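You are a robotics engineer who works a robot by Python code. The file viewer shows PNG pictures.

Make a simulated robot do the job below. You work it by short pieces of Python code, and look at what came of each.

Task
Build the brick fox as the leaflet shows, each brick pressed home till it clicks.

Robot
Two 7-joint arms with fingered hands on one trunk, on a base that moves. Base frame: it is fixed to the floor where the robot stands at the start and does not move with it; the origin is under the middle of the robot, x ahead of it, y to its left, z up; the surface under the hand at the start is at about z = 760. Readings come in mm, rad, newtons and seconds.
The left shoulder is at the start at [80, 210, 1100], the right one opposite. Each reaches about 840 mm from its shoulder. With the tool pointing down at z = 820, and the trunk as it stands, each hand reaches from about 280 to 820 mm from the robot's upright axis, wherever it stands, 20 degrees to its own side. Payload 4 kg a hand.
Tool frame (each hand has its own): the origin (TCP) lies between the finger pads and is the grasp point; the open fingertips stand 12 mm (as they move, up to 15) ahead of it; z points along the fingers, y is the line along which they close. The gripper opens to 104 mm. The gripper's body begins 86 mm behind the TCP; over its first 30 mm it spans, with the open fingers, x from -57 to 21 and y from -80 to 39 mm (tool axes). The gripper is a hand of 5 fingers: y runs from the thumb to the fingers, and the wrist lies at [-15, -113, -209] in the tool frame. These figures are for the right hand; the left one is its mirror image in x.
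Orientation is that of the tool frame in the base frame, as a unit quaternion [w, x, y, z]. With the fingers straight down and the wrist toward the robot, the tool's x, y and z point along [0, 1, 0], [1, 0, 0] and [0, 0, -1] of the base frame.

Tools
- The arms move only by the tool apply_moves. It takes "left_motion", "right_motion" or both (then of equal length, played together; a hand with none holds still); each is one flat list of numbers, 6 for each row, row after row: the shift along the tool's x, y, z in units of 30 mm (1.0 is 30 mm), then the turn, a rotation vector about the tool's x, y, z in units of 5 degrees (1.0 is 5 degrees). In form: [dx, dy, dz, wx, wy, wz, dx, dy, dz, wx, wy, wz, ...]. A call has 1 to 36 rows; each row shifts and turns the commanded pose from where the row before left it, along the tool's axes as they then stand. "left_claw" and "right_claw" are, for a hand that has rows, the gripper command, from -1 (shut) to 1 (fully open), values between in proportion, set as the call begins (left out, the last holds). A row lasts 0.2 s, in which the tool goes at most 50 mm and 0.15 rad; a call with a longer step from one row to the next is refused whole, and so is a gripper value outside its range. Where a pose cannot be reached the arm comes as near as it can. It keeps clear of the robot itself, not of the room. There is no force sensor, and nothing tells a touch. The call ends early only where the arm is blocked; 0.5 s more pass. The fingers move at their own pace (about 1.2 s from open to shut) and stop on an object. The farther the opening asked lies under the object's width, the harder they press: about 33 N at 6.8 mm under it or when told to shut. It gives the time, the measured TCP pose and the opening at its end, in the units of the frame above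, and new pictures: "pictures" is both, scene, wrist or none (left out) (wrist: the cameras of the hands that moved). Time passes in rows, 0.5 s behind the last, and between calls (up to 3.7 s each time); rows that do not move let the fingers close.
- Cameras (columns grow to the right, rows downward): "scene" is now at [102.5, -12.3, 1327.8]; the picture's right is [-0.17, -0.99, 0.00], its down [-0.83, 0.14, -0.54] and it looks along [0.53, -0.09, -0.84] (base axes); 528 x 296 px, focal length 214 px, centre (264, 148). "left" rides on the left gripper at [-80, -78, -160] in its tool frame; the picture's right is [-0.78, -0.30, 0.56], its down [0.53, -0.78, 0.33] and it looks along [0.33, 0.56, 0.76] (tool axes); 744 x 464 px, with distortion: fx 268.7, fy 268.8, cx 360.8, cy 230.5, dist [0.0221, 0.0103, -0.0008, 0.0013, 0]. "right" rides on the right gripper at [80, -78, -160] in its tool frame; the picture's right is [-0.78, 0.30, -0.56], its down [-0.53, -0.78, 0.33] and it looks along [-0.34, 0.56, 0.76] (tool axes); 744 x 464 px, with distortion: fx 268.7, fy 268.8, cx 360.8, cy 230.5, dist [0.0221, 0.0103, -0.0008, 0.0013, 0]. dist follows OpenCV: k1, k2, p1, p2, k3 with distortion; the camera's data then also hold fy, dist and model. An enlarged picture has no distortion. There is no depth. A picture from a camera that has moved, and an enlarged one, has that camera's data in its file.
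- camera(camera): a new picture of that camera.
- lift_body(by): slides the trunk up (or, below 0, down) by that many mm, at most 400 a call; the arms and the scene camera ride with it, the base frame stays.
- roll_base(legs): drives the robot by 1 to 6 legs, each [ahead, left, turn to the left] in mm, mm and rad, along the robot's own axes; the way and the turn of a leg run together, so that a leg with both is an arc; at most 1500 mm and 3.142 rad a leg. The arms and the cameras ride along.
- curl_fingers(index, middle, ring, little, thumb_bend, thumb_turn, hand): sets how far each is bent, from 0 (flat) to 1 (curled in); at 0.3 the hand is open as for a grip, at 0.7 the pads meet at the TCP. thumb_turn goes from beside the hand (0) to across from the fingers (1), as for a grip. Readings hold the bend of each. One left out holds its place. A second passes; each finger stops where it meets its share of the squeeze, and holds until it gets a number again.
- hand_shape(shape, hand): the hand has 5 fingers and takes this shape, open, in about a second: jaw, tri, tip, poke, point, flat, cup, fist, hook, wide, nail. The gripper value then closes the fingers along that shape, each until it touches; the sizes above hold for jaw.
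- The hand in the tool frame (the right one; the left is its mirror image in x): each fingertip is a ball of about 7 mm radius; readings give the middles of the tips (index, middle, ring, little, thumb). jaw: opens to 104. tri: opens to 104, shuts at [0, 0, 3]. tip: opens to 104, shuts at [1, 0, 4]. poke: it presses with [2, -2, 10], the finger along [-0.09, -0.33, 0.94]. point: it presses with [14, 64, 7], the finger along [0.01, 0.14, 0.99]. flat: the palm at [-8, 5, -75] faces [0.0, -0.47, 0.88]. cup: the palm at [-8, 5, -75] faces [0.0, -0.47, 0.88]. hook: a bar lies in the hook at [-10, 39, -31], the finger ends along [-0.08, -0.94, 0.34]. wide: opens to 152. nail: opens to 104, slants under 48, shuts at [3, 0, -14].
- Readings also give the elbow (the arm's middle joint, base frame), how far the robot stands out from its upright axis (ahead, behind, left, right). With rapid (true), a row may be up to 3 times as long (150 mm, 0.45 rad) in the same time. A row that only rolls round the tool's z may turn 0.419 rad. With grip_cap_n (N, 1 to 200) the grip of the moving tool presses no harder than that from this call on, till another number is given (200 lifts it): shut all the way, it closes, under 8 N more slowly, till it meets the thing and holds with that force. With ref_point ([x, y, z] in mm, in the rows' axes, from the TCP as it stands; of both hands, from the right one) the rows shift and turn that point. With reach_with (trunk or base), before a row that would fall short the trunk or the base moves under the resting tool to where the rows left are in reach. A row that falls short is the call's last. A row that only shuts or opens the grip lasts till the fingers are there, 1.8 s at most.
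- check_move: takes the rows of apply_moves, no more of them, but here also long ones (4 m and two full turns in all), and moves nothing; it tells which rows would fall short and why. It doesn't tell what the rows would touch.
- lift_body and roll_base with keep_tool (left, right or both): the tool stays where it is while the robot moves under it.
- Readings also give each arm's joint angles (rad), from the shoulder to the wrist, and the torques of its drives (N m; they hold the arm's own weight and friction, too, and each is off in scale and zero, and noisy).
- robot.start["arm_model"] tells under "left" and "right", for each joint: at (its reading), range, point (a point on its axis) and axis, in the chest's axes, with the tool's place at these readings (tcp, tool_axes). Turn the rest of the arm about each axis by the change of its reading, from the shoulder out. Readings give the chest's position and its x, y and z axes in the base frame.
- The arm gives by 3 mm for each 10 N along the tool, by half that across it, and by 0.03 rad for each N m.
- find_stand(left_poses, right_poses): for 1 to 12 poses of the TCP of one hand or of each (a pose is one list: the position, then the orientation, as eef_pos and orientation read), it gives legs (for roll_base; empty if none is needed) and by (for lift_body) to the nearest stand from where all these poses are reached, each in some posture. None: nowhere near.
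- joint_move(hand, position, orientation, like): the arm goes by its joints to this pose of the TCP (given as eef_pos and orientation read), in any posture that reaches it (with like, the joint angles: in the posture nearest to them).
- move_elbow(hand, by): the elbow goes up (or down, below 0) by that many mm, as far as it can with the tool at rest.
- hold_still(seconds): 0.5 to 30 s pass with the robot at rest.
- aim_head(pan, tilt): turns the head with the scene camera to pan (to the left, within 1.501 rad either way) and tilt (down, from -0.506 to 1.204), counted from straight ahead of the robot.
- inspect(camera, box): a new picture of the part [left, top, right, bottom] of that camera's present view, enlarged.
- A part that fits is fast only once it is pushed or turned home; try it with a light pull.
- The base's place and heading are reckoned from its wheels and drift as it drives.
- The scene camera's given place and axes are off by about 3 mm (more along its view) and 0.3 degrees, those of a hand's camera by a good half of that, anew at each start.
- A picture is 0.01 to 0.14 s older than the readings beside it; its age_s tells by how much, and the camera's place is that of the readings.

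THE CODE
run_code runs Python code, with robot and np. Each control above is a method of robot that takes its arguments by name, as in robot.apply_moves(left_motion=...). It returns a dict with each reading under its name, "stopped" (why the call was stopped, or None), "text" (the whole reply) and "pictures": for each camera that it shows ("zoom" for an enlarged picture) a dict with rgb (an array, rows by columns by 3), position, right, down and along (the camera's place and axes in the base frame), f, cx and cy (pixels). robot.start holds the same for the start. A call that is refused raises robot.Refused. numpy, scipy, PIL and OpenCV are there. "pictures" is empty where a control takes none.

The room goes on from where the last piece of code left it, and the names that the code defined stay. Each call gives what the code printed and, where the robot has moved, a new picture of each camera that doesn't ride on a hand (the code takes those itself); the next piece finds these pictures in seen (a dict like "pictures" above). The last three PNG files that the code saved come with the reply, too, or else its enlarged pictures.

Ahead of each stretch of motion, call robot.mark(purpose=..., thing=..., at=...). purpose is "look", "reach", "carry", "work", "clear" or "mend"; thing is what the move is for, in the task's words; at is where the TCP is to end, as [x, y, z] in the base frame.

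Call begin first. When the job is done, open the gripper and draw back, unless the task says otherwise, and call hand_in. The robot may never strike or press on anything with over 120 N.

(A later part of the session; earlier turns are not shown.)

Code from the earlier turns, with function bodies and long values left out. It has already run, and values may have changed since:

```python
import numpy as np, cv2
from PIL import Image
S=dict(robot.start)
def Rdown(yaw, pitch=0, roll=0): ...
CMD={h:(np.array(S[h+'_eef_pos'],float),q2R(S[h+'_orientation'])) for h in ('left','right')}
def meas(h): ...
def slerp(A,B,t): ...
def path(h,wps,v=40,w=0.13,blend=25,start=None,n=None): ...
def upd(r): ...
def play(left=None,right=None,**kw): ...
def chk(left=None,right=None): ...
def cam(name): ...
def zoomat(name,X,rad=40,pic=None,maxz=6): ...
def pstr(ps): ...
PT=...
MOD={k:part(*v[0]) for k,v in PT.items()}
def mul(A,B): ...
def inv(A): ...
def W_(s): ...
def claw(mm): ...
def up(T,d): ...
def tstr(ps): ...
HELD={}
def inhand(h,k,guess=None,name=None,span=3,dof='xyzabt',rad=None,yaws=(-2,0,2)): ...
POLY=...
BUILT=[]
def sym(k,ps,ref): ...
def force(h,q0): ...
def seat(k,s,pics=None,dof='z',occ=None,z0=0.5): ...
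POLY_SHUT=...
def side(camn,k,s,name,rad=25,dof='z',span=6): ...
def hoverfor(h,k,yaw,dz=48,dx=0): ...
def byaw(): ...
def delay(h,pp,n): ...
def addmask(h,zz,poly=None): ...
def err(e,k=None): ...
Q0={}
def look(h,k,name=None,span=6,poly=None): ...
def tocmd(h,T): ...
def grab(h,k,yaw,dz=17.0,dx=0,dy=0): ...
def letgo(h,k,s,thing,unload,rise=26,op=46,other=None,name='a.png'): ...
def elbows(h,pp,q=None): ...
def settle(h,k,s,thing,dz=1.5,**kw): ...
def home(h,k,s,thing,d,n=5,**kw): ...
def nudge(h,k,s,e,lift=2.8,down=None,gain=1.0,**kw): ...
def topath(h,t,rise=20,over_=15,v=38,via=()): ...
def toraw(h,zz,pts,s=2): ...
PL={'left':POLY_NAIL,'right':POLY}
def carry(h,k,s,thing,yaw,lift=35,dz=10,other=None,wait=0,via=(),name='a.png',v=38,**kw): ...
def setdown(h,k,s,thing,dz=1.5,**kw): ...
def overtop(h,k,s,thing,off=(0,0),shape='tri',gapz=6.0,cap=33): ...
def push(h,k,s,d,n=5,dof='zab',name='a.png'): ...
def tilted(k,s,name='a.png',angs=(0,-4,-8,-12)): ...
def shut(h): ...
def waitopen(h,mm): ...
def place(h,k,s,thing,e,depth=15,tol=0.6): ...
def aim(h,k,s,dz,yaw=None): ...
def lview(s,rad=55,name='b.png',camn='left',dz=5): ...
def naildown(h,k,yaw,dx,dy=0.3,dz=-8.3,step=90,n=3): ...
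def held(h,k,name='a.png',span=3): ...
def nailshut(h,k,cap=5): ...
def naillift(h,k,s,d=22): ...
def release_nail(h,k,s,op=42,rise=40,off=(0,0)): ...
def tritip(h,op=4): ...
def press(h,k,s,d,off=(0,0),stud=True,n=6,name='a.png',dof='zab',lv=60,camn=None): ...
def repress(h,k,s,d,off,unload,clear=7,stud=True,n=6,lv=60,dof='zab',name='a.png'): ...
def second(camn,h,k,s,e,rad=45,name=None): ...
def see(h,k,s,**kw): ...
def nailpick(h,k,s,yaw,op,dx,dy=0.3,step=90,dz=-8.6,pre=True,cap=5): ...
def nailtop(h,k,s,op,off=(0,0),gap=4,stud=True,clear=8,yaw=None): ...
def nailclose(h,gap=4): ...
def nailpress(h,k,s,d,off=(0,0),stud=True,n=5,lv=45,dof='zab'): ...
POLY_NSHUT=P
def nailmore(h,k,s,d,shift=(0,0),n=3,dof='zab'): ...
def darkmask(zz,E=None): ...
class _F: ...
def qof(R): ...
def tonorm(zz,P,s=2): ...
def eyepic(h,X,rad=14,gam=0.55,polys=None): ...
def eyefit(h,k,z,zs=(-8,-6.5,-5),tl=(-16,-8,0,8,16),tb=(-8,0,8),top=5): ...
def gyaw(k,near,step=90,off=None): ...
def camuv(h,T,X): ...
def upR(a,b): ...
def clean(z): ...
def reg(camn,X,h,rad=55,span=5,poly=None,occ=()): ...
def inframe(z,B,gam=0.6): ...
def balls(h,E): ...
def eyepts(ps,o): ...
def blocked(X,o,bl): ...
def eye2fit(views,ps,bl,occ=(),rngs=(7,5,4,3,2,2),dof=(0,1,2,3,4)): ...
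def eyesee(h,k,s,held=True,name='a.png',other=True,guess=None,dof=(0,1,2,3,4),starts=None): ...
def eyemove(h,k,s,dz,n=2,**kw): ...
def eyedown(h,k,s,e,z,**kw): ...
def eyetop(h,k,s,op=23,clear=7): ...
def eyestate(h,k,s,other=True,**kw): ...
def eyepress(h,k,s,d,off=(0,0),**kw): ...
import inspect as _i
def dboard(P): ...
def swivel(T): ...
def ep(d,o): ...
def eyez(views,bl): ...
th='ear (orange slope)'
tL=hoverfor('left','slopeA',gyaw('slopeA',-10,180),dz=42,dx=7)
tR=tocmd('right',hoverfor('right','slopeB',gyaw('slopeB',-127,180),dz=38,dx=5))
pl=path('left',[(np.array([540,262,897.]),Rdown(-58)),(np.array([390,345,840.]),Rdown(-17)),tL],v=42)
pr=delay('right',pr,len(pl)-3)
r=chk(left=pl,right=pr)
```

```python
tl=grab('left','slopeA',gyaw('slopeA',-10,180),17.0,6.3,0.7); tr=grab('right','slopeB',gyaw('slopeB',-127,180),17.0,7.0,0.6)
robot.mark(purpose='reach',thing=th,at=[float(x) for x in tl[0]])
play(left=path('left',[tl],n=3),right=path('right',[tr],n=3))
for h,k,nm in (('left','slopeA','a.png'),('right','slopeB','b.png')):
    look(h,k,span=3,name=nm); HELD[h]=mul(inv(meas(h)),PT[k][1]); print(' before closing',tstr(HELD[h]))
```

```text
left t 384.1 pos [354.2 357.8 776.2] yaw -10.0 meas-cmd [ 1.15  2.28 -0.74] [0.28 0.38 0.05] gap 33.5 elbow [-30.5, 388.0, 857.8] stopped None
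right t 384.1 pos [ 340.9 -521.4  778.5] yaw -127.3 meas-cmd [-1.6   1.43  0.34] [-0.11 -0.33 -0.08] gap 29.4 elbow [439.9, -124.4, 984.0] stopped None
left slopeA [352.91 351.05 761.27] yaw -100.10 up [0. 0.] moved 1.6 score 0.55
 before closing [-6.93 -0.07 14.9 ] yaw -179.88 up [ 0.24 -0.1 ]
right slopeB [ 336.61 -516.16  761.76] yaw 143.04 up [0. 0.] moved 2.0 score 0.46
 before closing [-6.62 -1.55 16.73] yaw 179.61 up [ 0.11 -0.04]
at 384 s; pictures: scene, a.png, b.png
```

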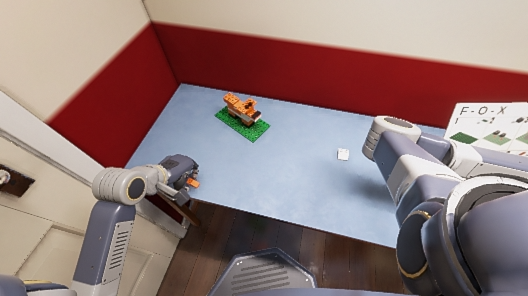

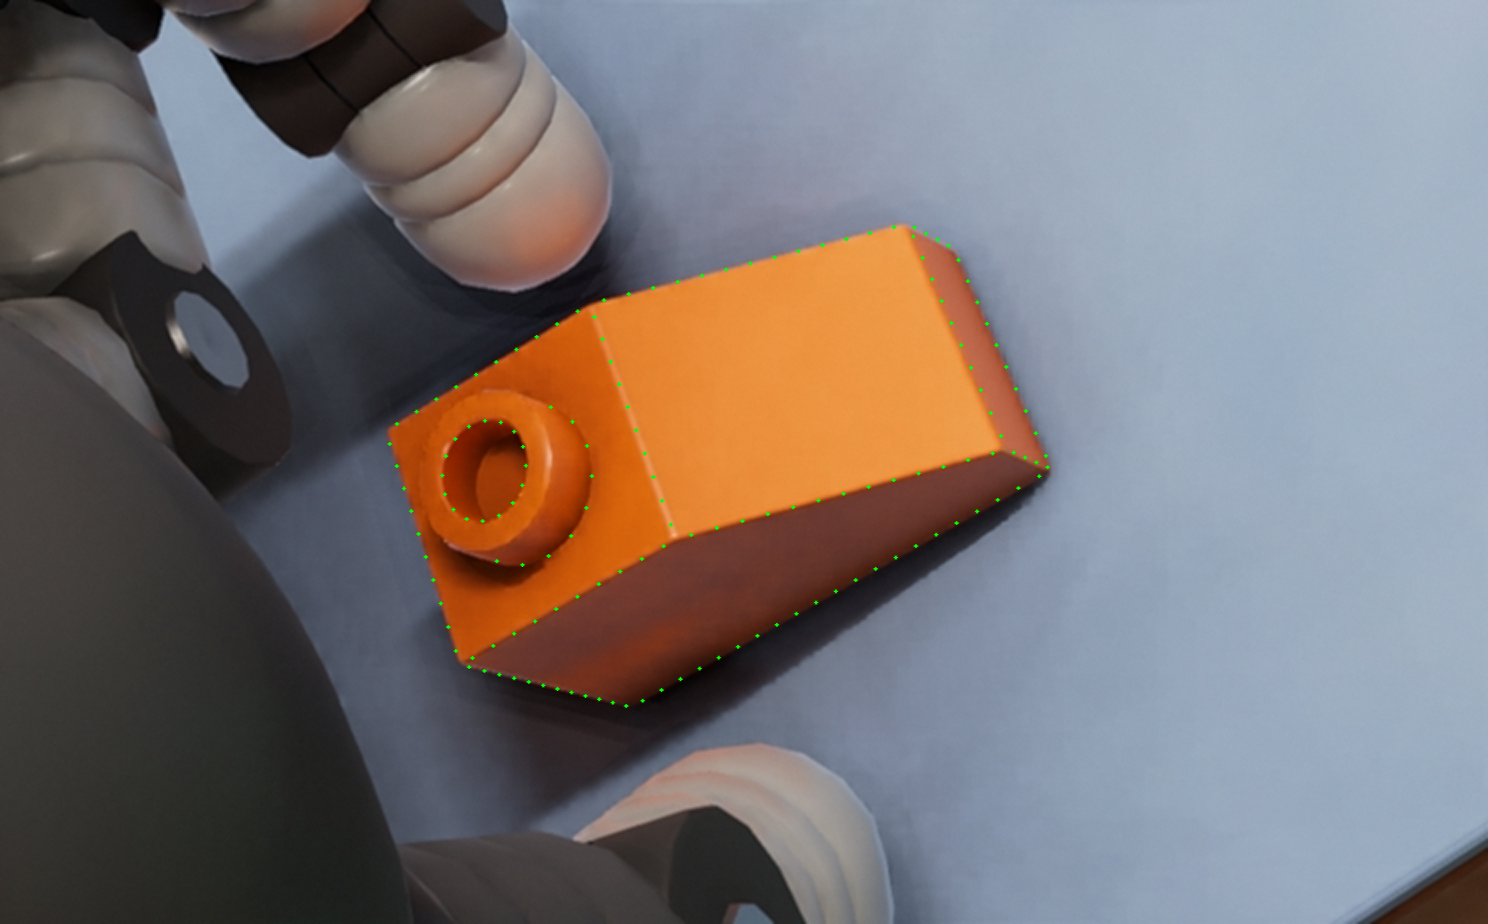

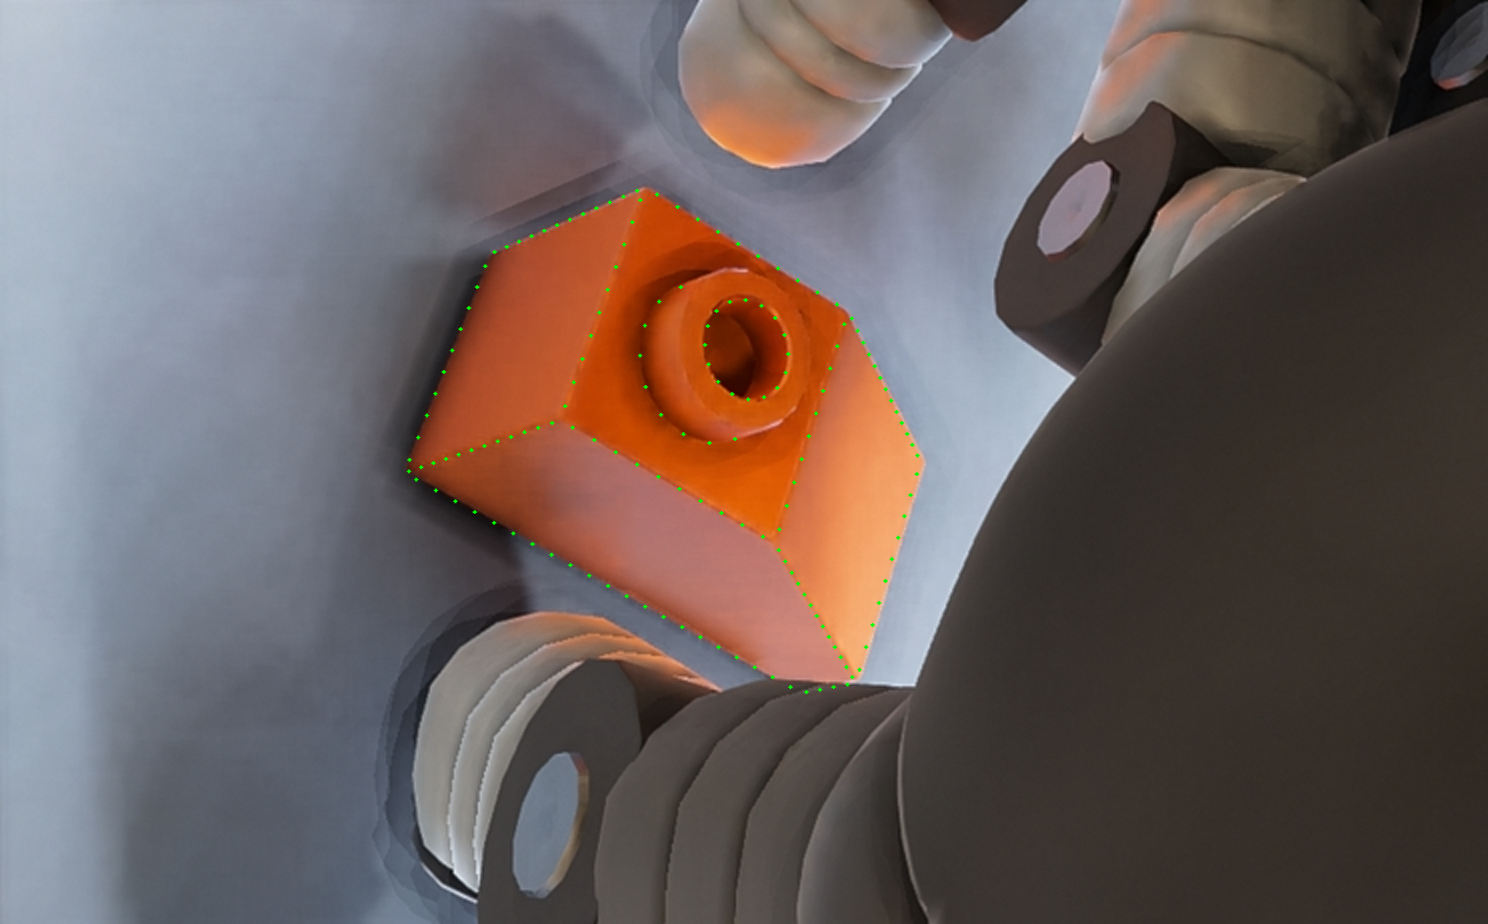

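```python
HELD['left']=(HELD['left'][0]+[0,0,1.7],HELD['left'][1])
play(left=[up(CMD['left'],1.7)]*5,right=[CMD['right']]*5,left_claw=-1,right_claw=-1,grip_cap_n=20)
print(S['left_fingertips'][0],S['left_fingertips'][4],S['right_fingertips'][0],S['right_fingertips'][4])
inhand('left','slopeA',name='a.png'); inhand('right','slopeB',name='b.png')
Image.fromarray(np.hstack([cam('left')['rgb'],cam('right')['rgb']])).save('c.png')
```

```text
left t 385.6 pos [353.6 355.9 777.6] yaw -10.0 meas-cmd [ 0.55  0.38 -1.04] [0.1  0.24 0.05] gap 12.9 elbow [-27.9, 398.4, 861.2] stopped None
right t 385.6 pos [ 341.1 -521.3  778.7] yaw -127.3 meas-cmd [-1.4   1.53  0.54] [-0.11 -0.33 -0.08] gap 9.2 elbow [439.9, -124.4, 984.0] stopped None
[-1.0, 11.5, 4.0] [0.0, -13.8, 1.5] [2.0, 13.1, 4.6] [-1.8, -10.6, 3.8]
left slopeA in tool [-6.7  -1.44 16.35] yaw -179.23 up [1.33 1.68] score 0.41
right slopeB in tool [-6.51  0.81 15.98] yaw 175.17 up [0.01 1.65] score 0.36
at 386 s; pictures: scene, a.png, b.png, c.png
```

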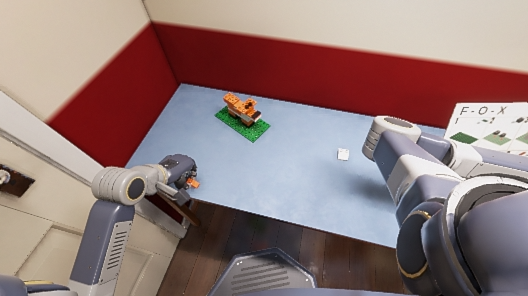

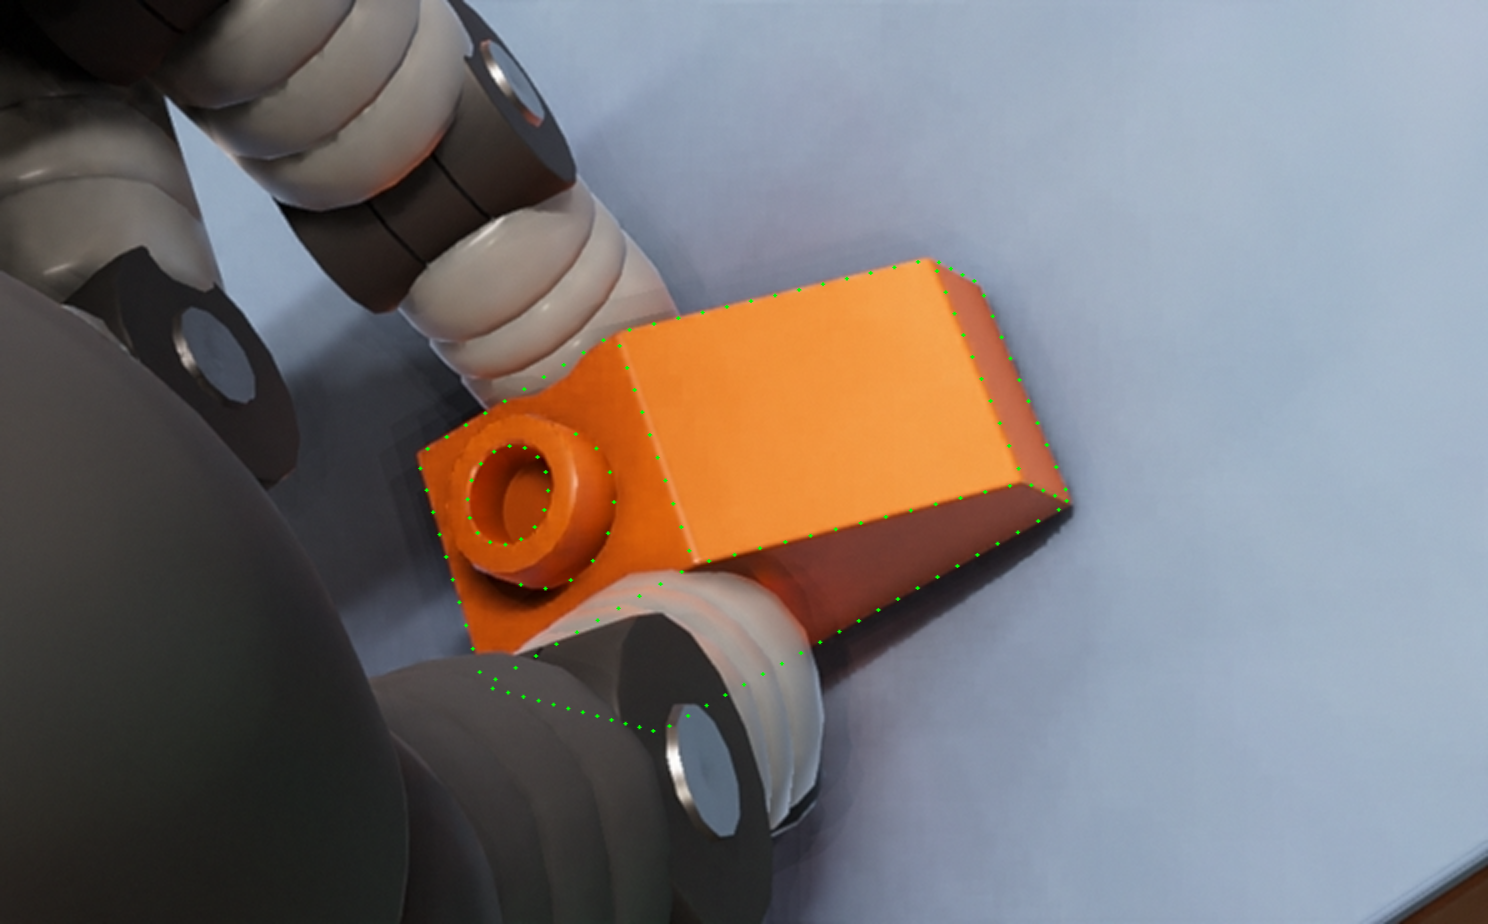

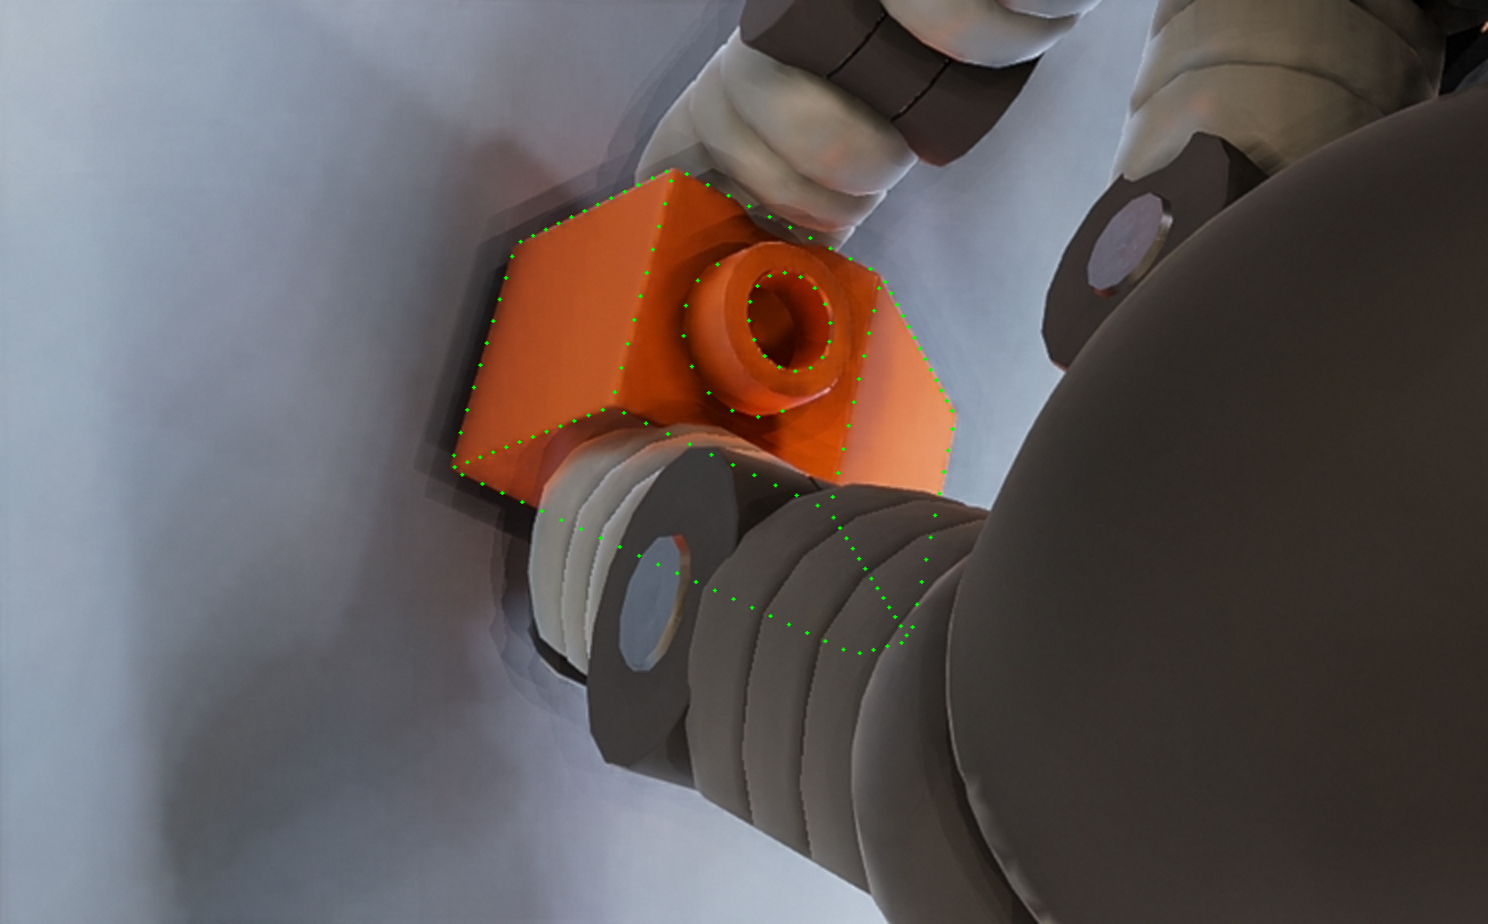

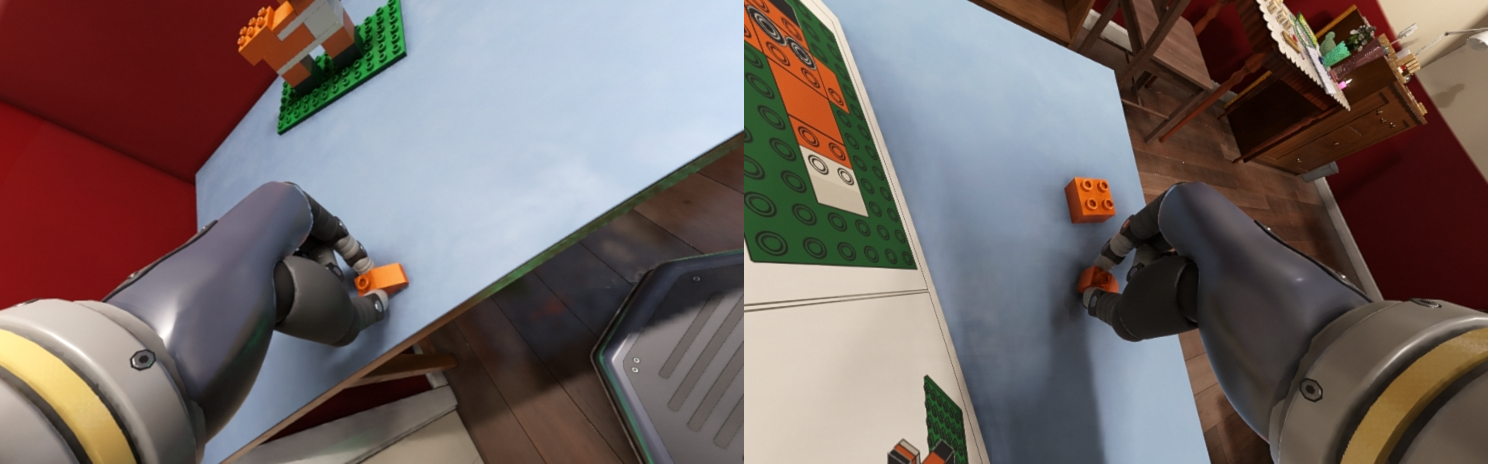

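```python
POLY_TIP=np.array([(351,264),(357,250),(366,238),(376,222),(390,207),(428,183),(457,179),(630,298),(744,322),(744,464),(525,464),(528,440),(454,325),(400,344),(378,338),(364,324),(341,316),(335,300),(337,291),(350,286),(362,291),(375,293),(380,281),(368,272),(360,269)],float)
PL['left']=POLY_TIP; PL['right']=POLY_TIP
ims=[]
for h in ('left','right'):
    pp=cam(h); z=addmask(h,zoomat(h,meas(h)[0],45,pp),POLY_TIP); im=z['rgb'].copy(); im[z['mask']>0]=im[z['mask']>0]*0.6+np.array([0,100,0]); ims.append(im)
Image.fromarray(np.hstack(ims)).save('b.png')
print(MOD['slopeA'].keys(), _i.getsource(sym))
OFF=np.array([-0.5,-2,0.]); h,k,s='left','slopeA','ear1'
e=carry(h,k,s,th,byaw()+90,lift=35,dz=12)
```

```text
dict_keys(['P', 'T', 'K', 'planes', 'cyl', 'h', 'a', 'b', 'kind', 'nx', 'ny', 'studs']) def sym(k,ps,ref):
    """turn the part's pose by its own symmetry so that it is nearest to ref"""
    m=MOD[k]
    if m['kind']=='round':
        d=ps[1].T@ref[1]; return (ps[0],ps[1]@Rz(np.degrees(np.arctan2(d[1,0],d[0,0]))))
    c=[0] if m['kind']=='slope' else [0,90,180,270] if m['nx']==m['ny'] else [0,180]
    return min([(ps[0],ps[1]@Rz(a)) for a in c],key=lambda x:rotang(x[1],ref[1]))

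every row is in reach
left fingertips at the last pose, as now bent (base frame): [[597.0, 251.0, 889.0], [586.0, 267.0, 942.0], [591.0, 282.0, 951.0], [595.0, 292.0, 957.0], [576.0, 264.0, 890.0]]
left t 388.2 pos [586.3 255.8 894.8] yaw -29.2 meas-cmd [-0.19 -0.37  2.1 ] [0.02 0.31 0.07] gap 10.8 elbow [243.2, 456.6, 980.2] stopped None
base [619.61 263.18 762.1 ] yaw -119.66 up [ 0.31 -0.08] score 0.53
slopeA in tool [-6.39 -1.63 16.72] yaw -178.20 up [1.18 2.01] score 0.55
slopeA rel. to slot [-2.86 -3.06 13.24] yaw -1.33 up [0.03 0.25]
at 388 s; pictures: scene, b.png, a.png
```

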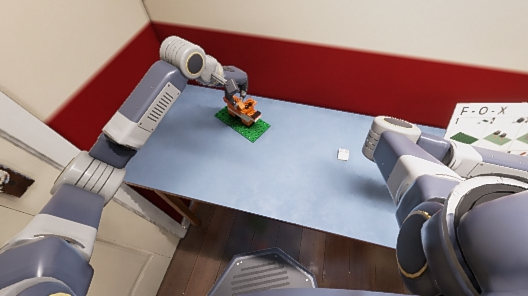

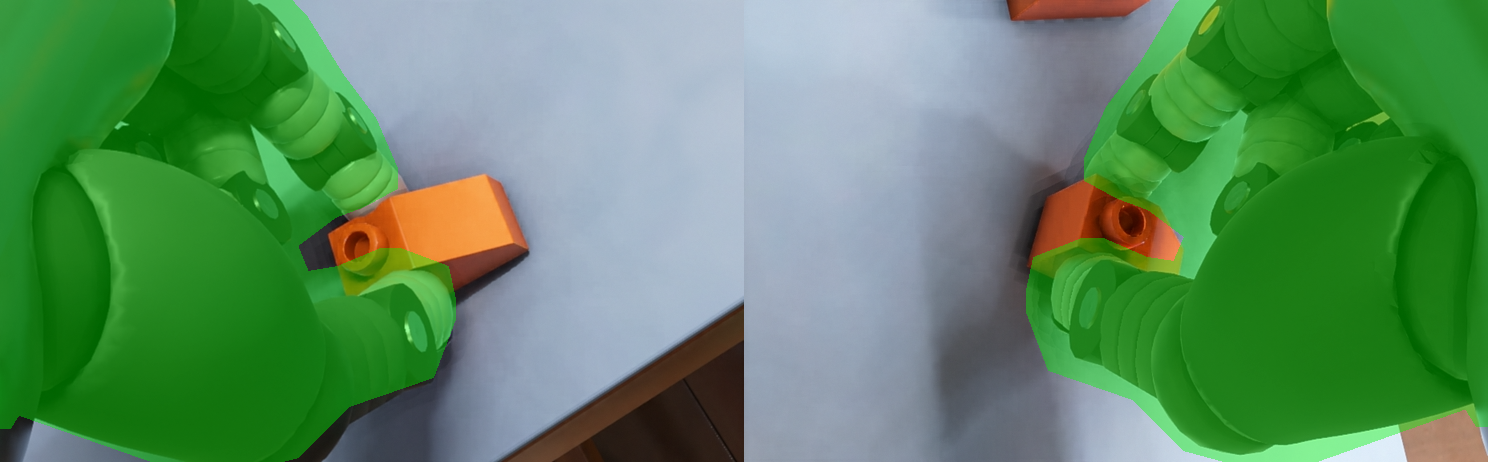

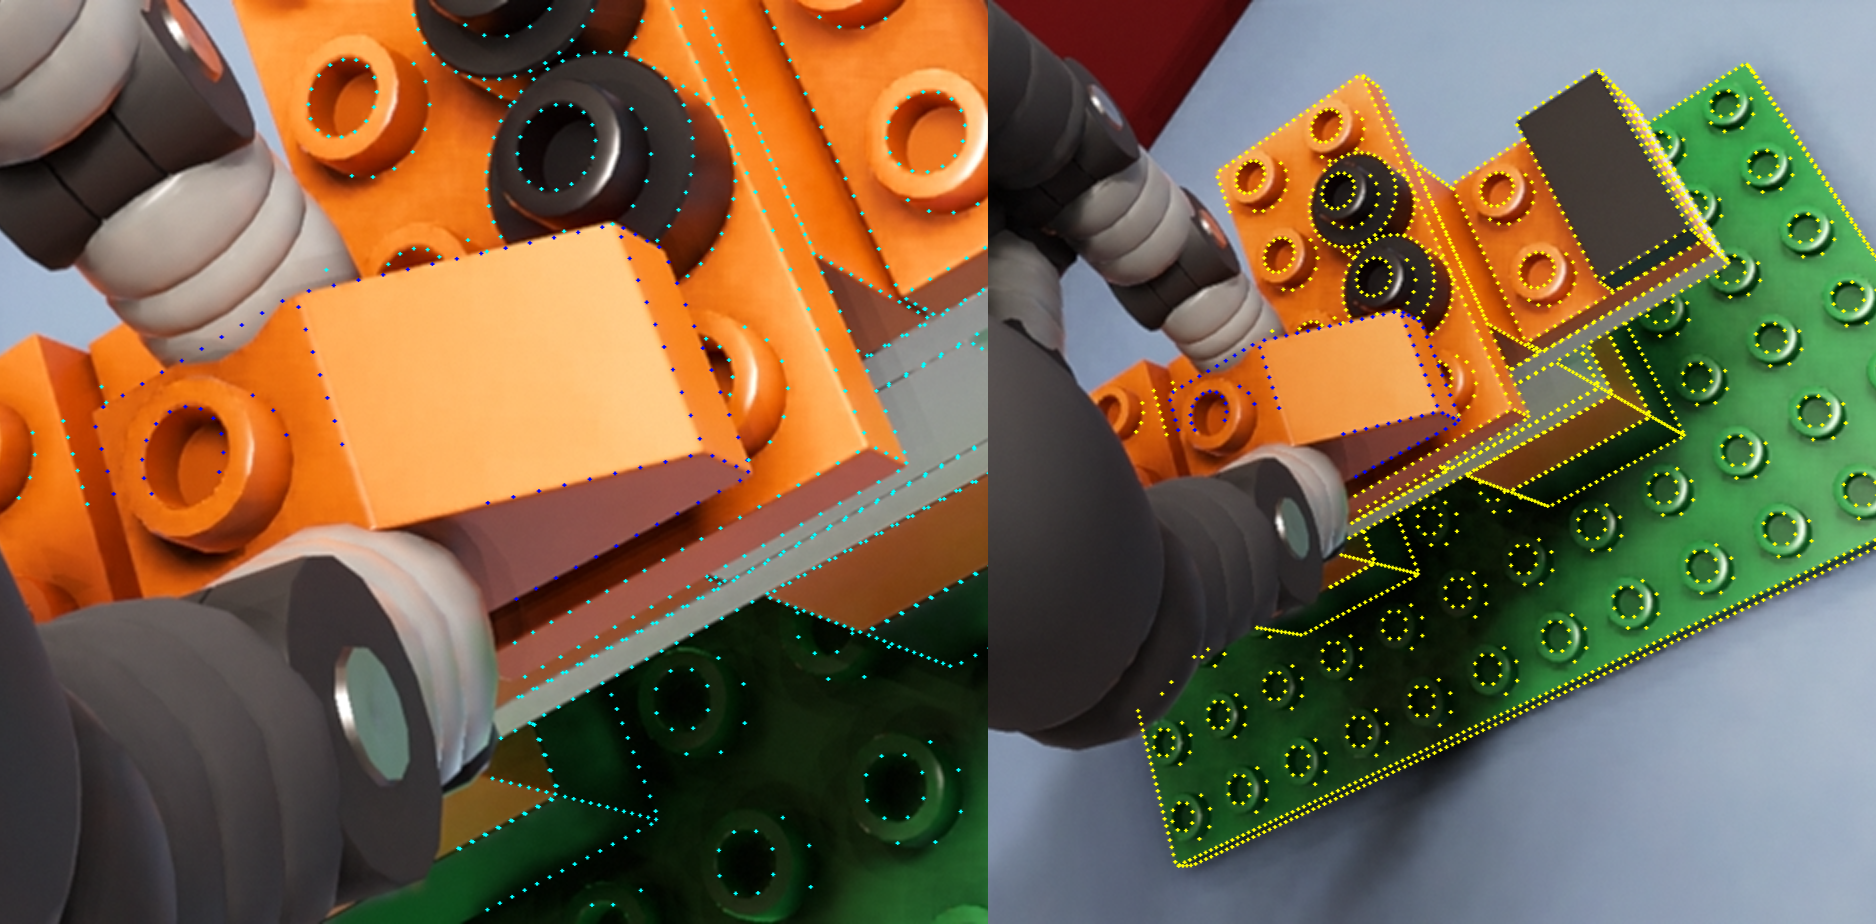

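```python
OFF=np.array([0,-0.6,0.])
t=aim(h,k,s,5.8); robot.mark(purpose='carry',thing=th,at=[float(x) for x in t[0]])
c=CMD[h]; play(left=[(np.r_[c[0][:2]*0.3+t[0][:2]*0.7,c[0][2]*0.6+t[0][2]*0.4],slerp(c[1],t[1],0.6)),up(t,1.0),t])
e=see(h,k,s,span=3)
```

```text
left t 389.3 pos [587.2 254.5 885.5] yaw -27.8 meas-cmd [0.19 1.89 0.24] [-0.05  0.13  0.18] gap 10.8 elbow [240.9, 455.9, 976.2] stopped None
base [619.47 265.96 761.74] yaw -119.59 up [ 0.16 -0.12] score 0.53
slopeA in tool [-6.35 -1.59 16.85] yaw -178.16 up [1.2  2.08] score 0.53
slopeA rel. to slot [-0.11  0.4   4.28] yaw -0.01 up [-0.1  -0.01]
at 389 s; pictures: scene, a.png
```

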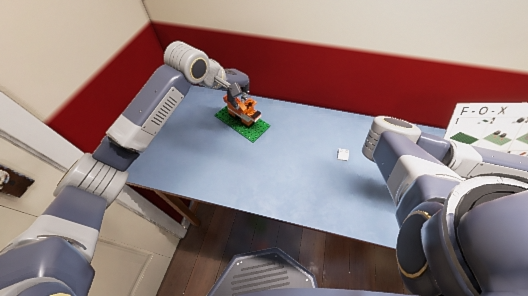

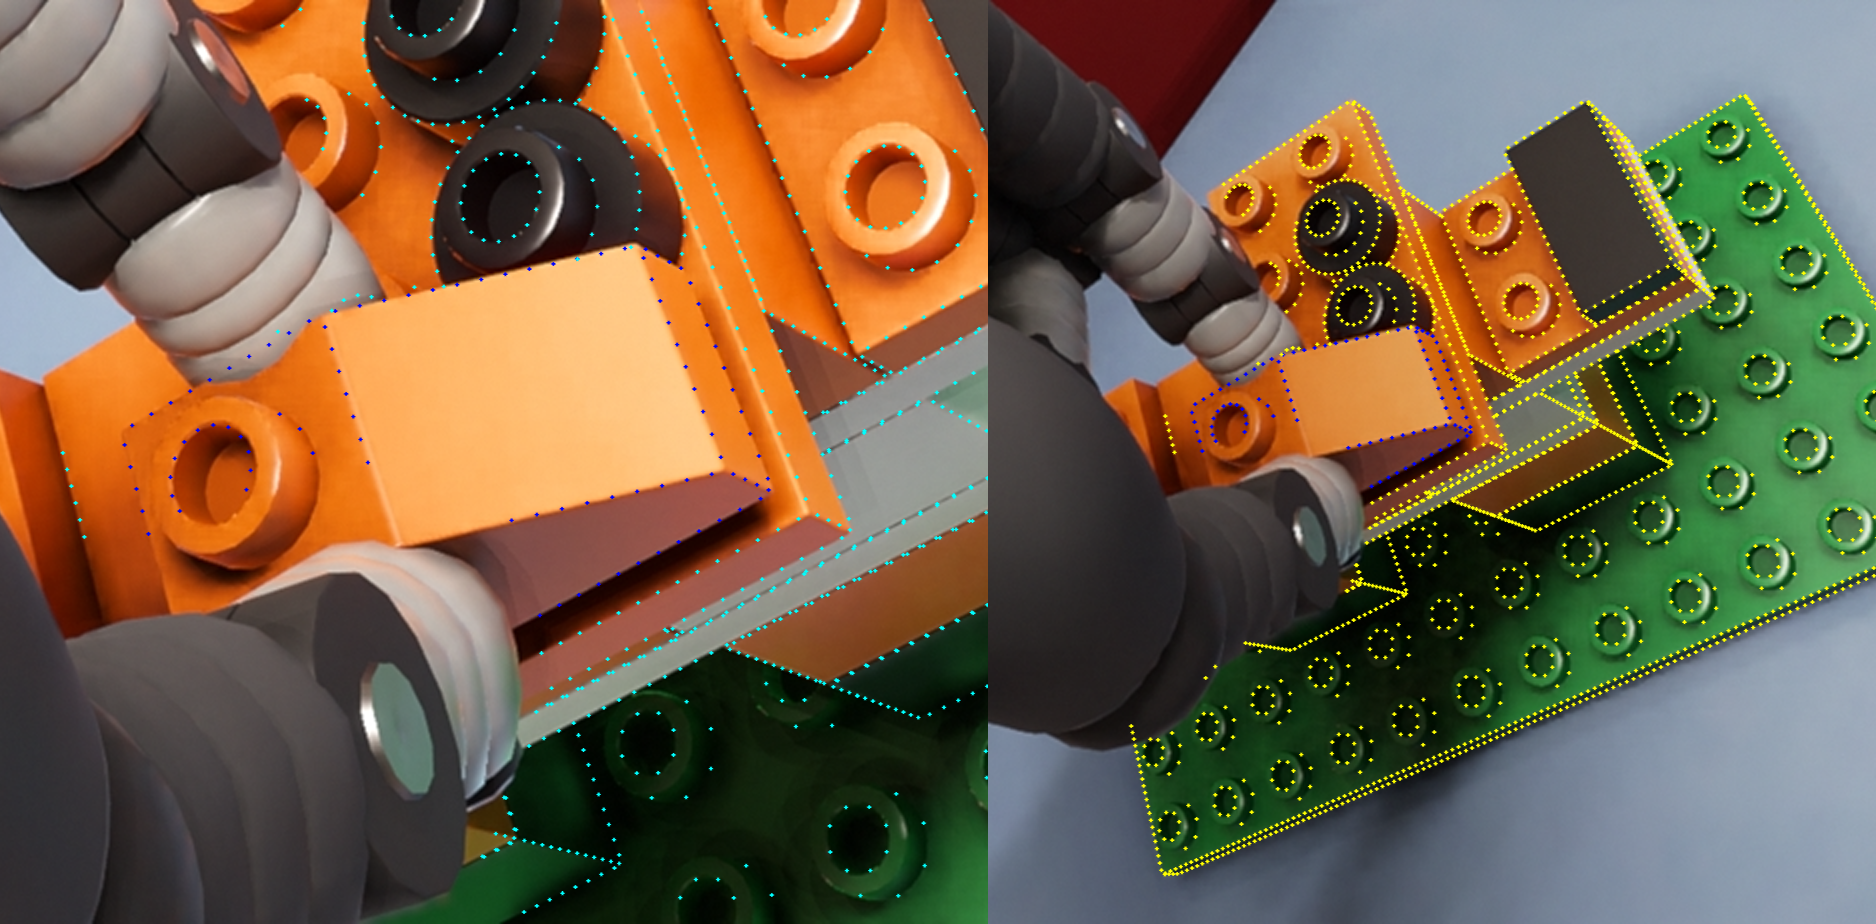

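```python
e2=second('scene',h,k,s,e,name='b.png'); OFF=np.zeros(3)
if err(e2,k)<1.5: e=setdown(h,k,s,th,dz=1.2)
```

```text
scene base 0.51 slopeA [-0.01  0.55  4.58] yaw 0.23 up [-0.1  -0.01] 0.55
left t 390.2 pos [588.4 252.6 883. ] yaw -27.9 meas-cmd [ 1.82 -0.1   0.81] [-0.08  0.08  0.07] gap 10.8 elbow [239.8, 454.1, 975.0] stopped None
force (array([ 0.55, -0.  ,  2.11]), np.float64(2.4))
base [620.98 263.44 761.06] yaw -119.41 up [ 0.12 -0.21] score 0.53
slopeA in tool [-7.07 -1.28 16.31] yaw -178.82 up [2.71 2.41] score 0.50
slopeA rel. to slot [-0.05  0.02  3.03] yaw 0.32 up [-1.61  0.21]
at 390 s; pictures: scene, b.png, a.png
```

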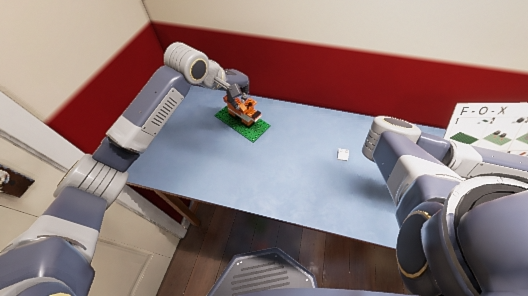

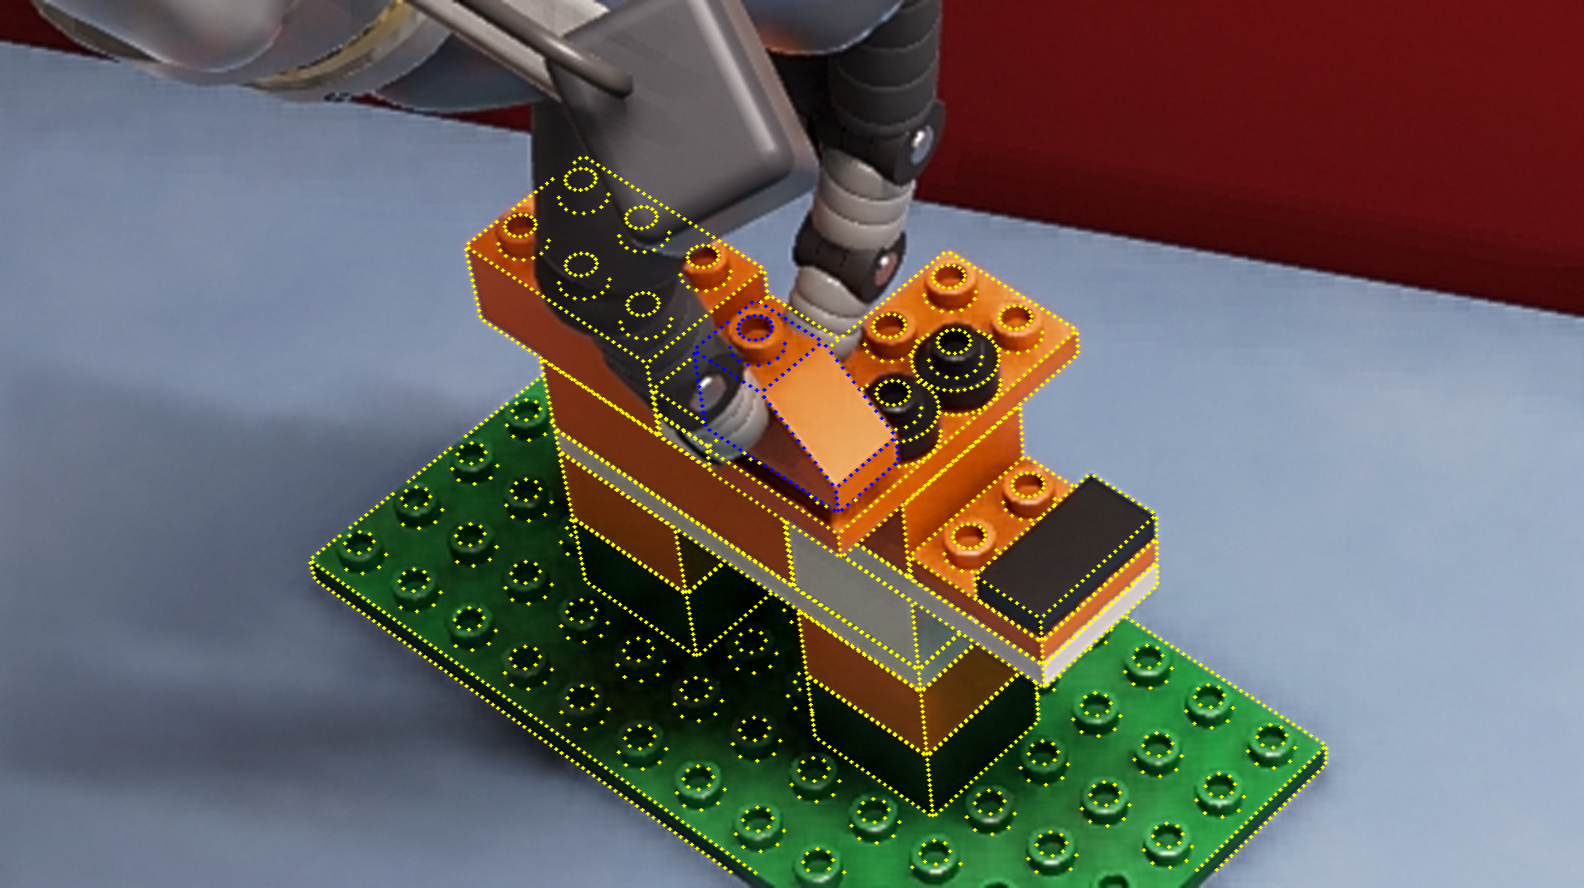

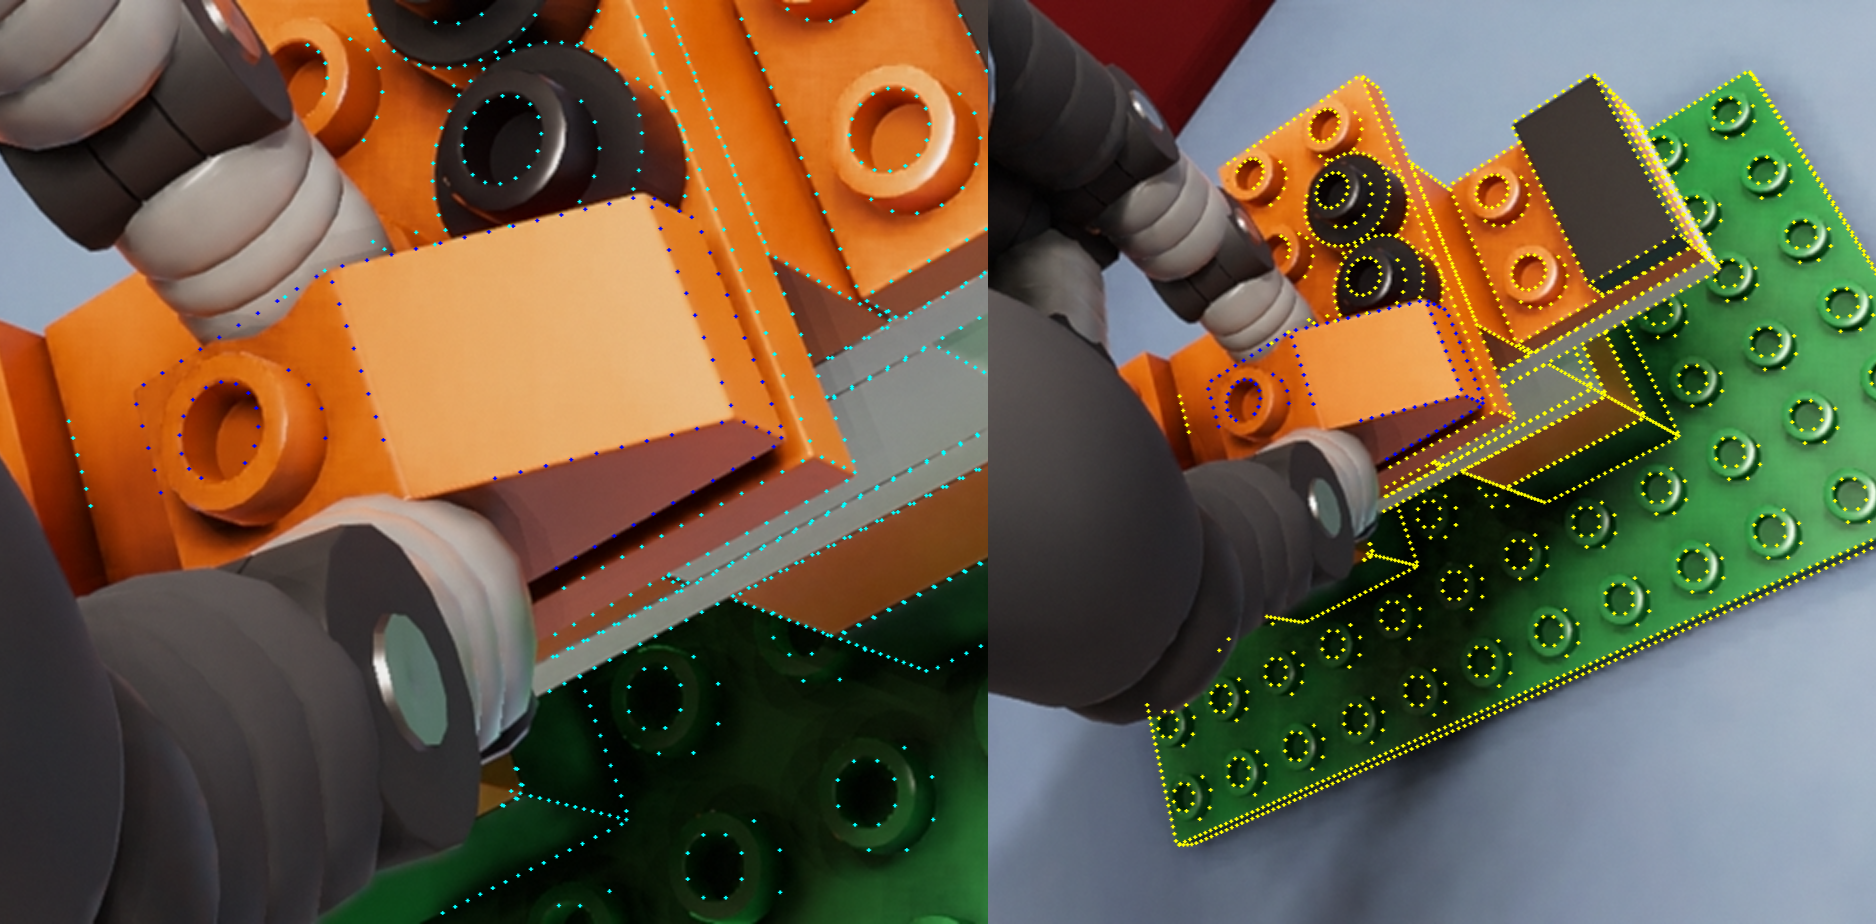

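```python
robot.mark(purpose='work',thing=th,at=[float(x) for x in W_(s)[0]+[0,0,HELD[h][0][2]]])
c=CMD[h]; t=(c[0]+PT['base'][1][1]@[1.0,0,0]+[0,0,-9.5],c[1]); play(left=path(h,[t],n=5)); print('force',force(h,Q0[h]),S[h+'_fingertips'][0],S[h+'_fingertips'][4]); e=see(h,k,s,span=3); e=seat(k,s,dof='zab')
side('scene',k,s,'b.png',rad=30,dof='zab')
```

```text
left t 391.3 pos [587.2 253.3 879.6] yaw -27.7 meas-cmd [1.11 1.48 6.91] [-0.38 -0.1   0.22] gap 10.9 elbow [238.2, 452.7, 972.7] stopped None
force (array([-1.07,  2.08, 12.45]), np.float64(11.3)) [-1.0, 11.5, 4.0] [0.5, -11.6, 1.7]
base [619.93 264.32 761.6 ] yaw -119.27 up [ 0.16 -0.03] score 0.51
slopeA in tool [-6.   -0.34 16.59] yaw -177.72 up [1.69 0.65] score 0.62
slopeA rel. to slot [-0.61  1.04 -1.19] yaw -0.73 up [-0.54 -1.76]
seat slopeA [ 0.   -0.    0.09] yaw -0.01 up [-0.65 -0.51] score 0.47
scene base [622.54 266.53 756.96] yaw -119.33 up [0. 0.] 0.50
seat slopeA [0.   0.   1.53] yaw 0.06 up [ 2.62 -2.52] score 0.47
at 391 s; pictures: scene, a.png, b.png
```

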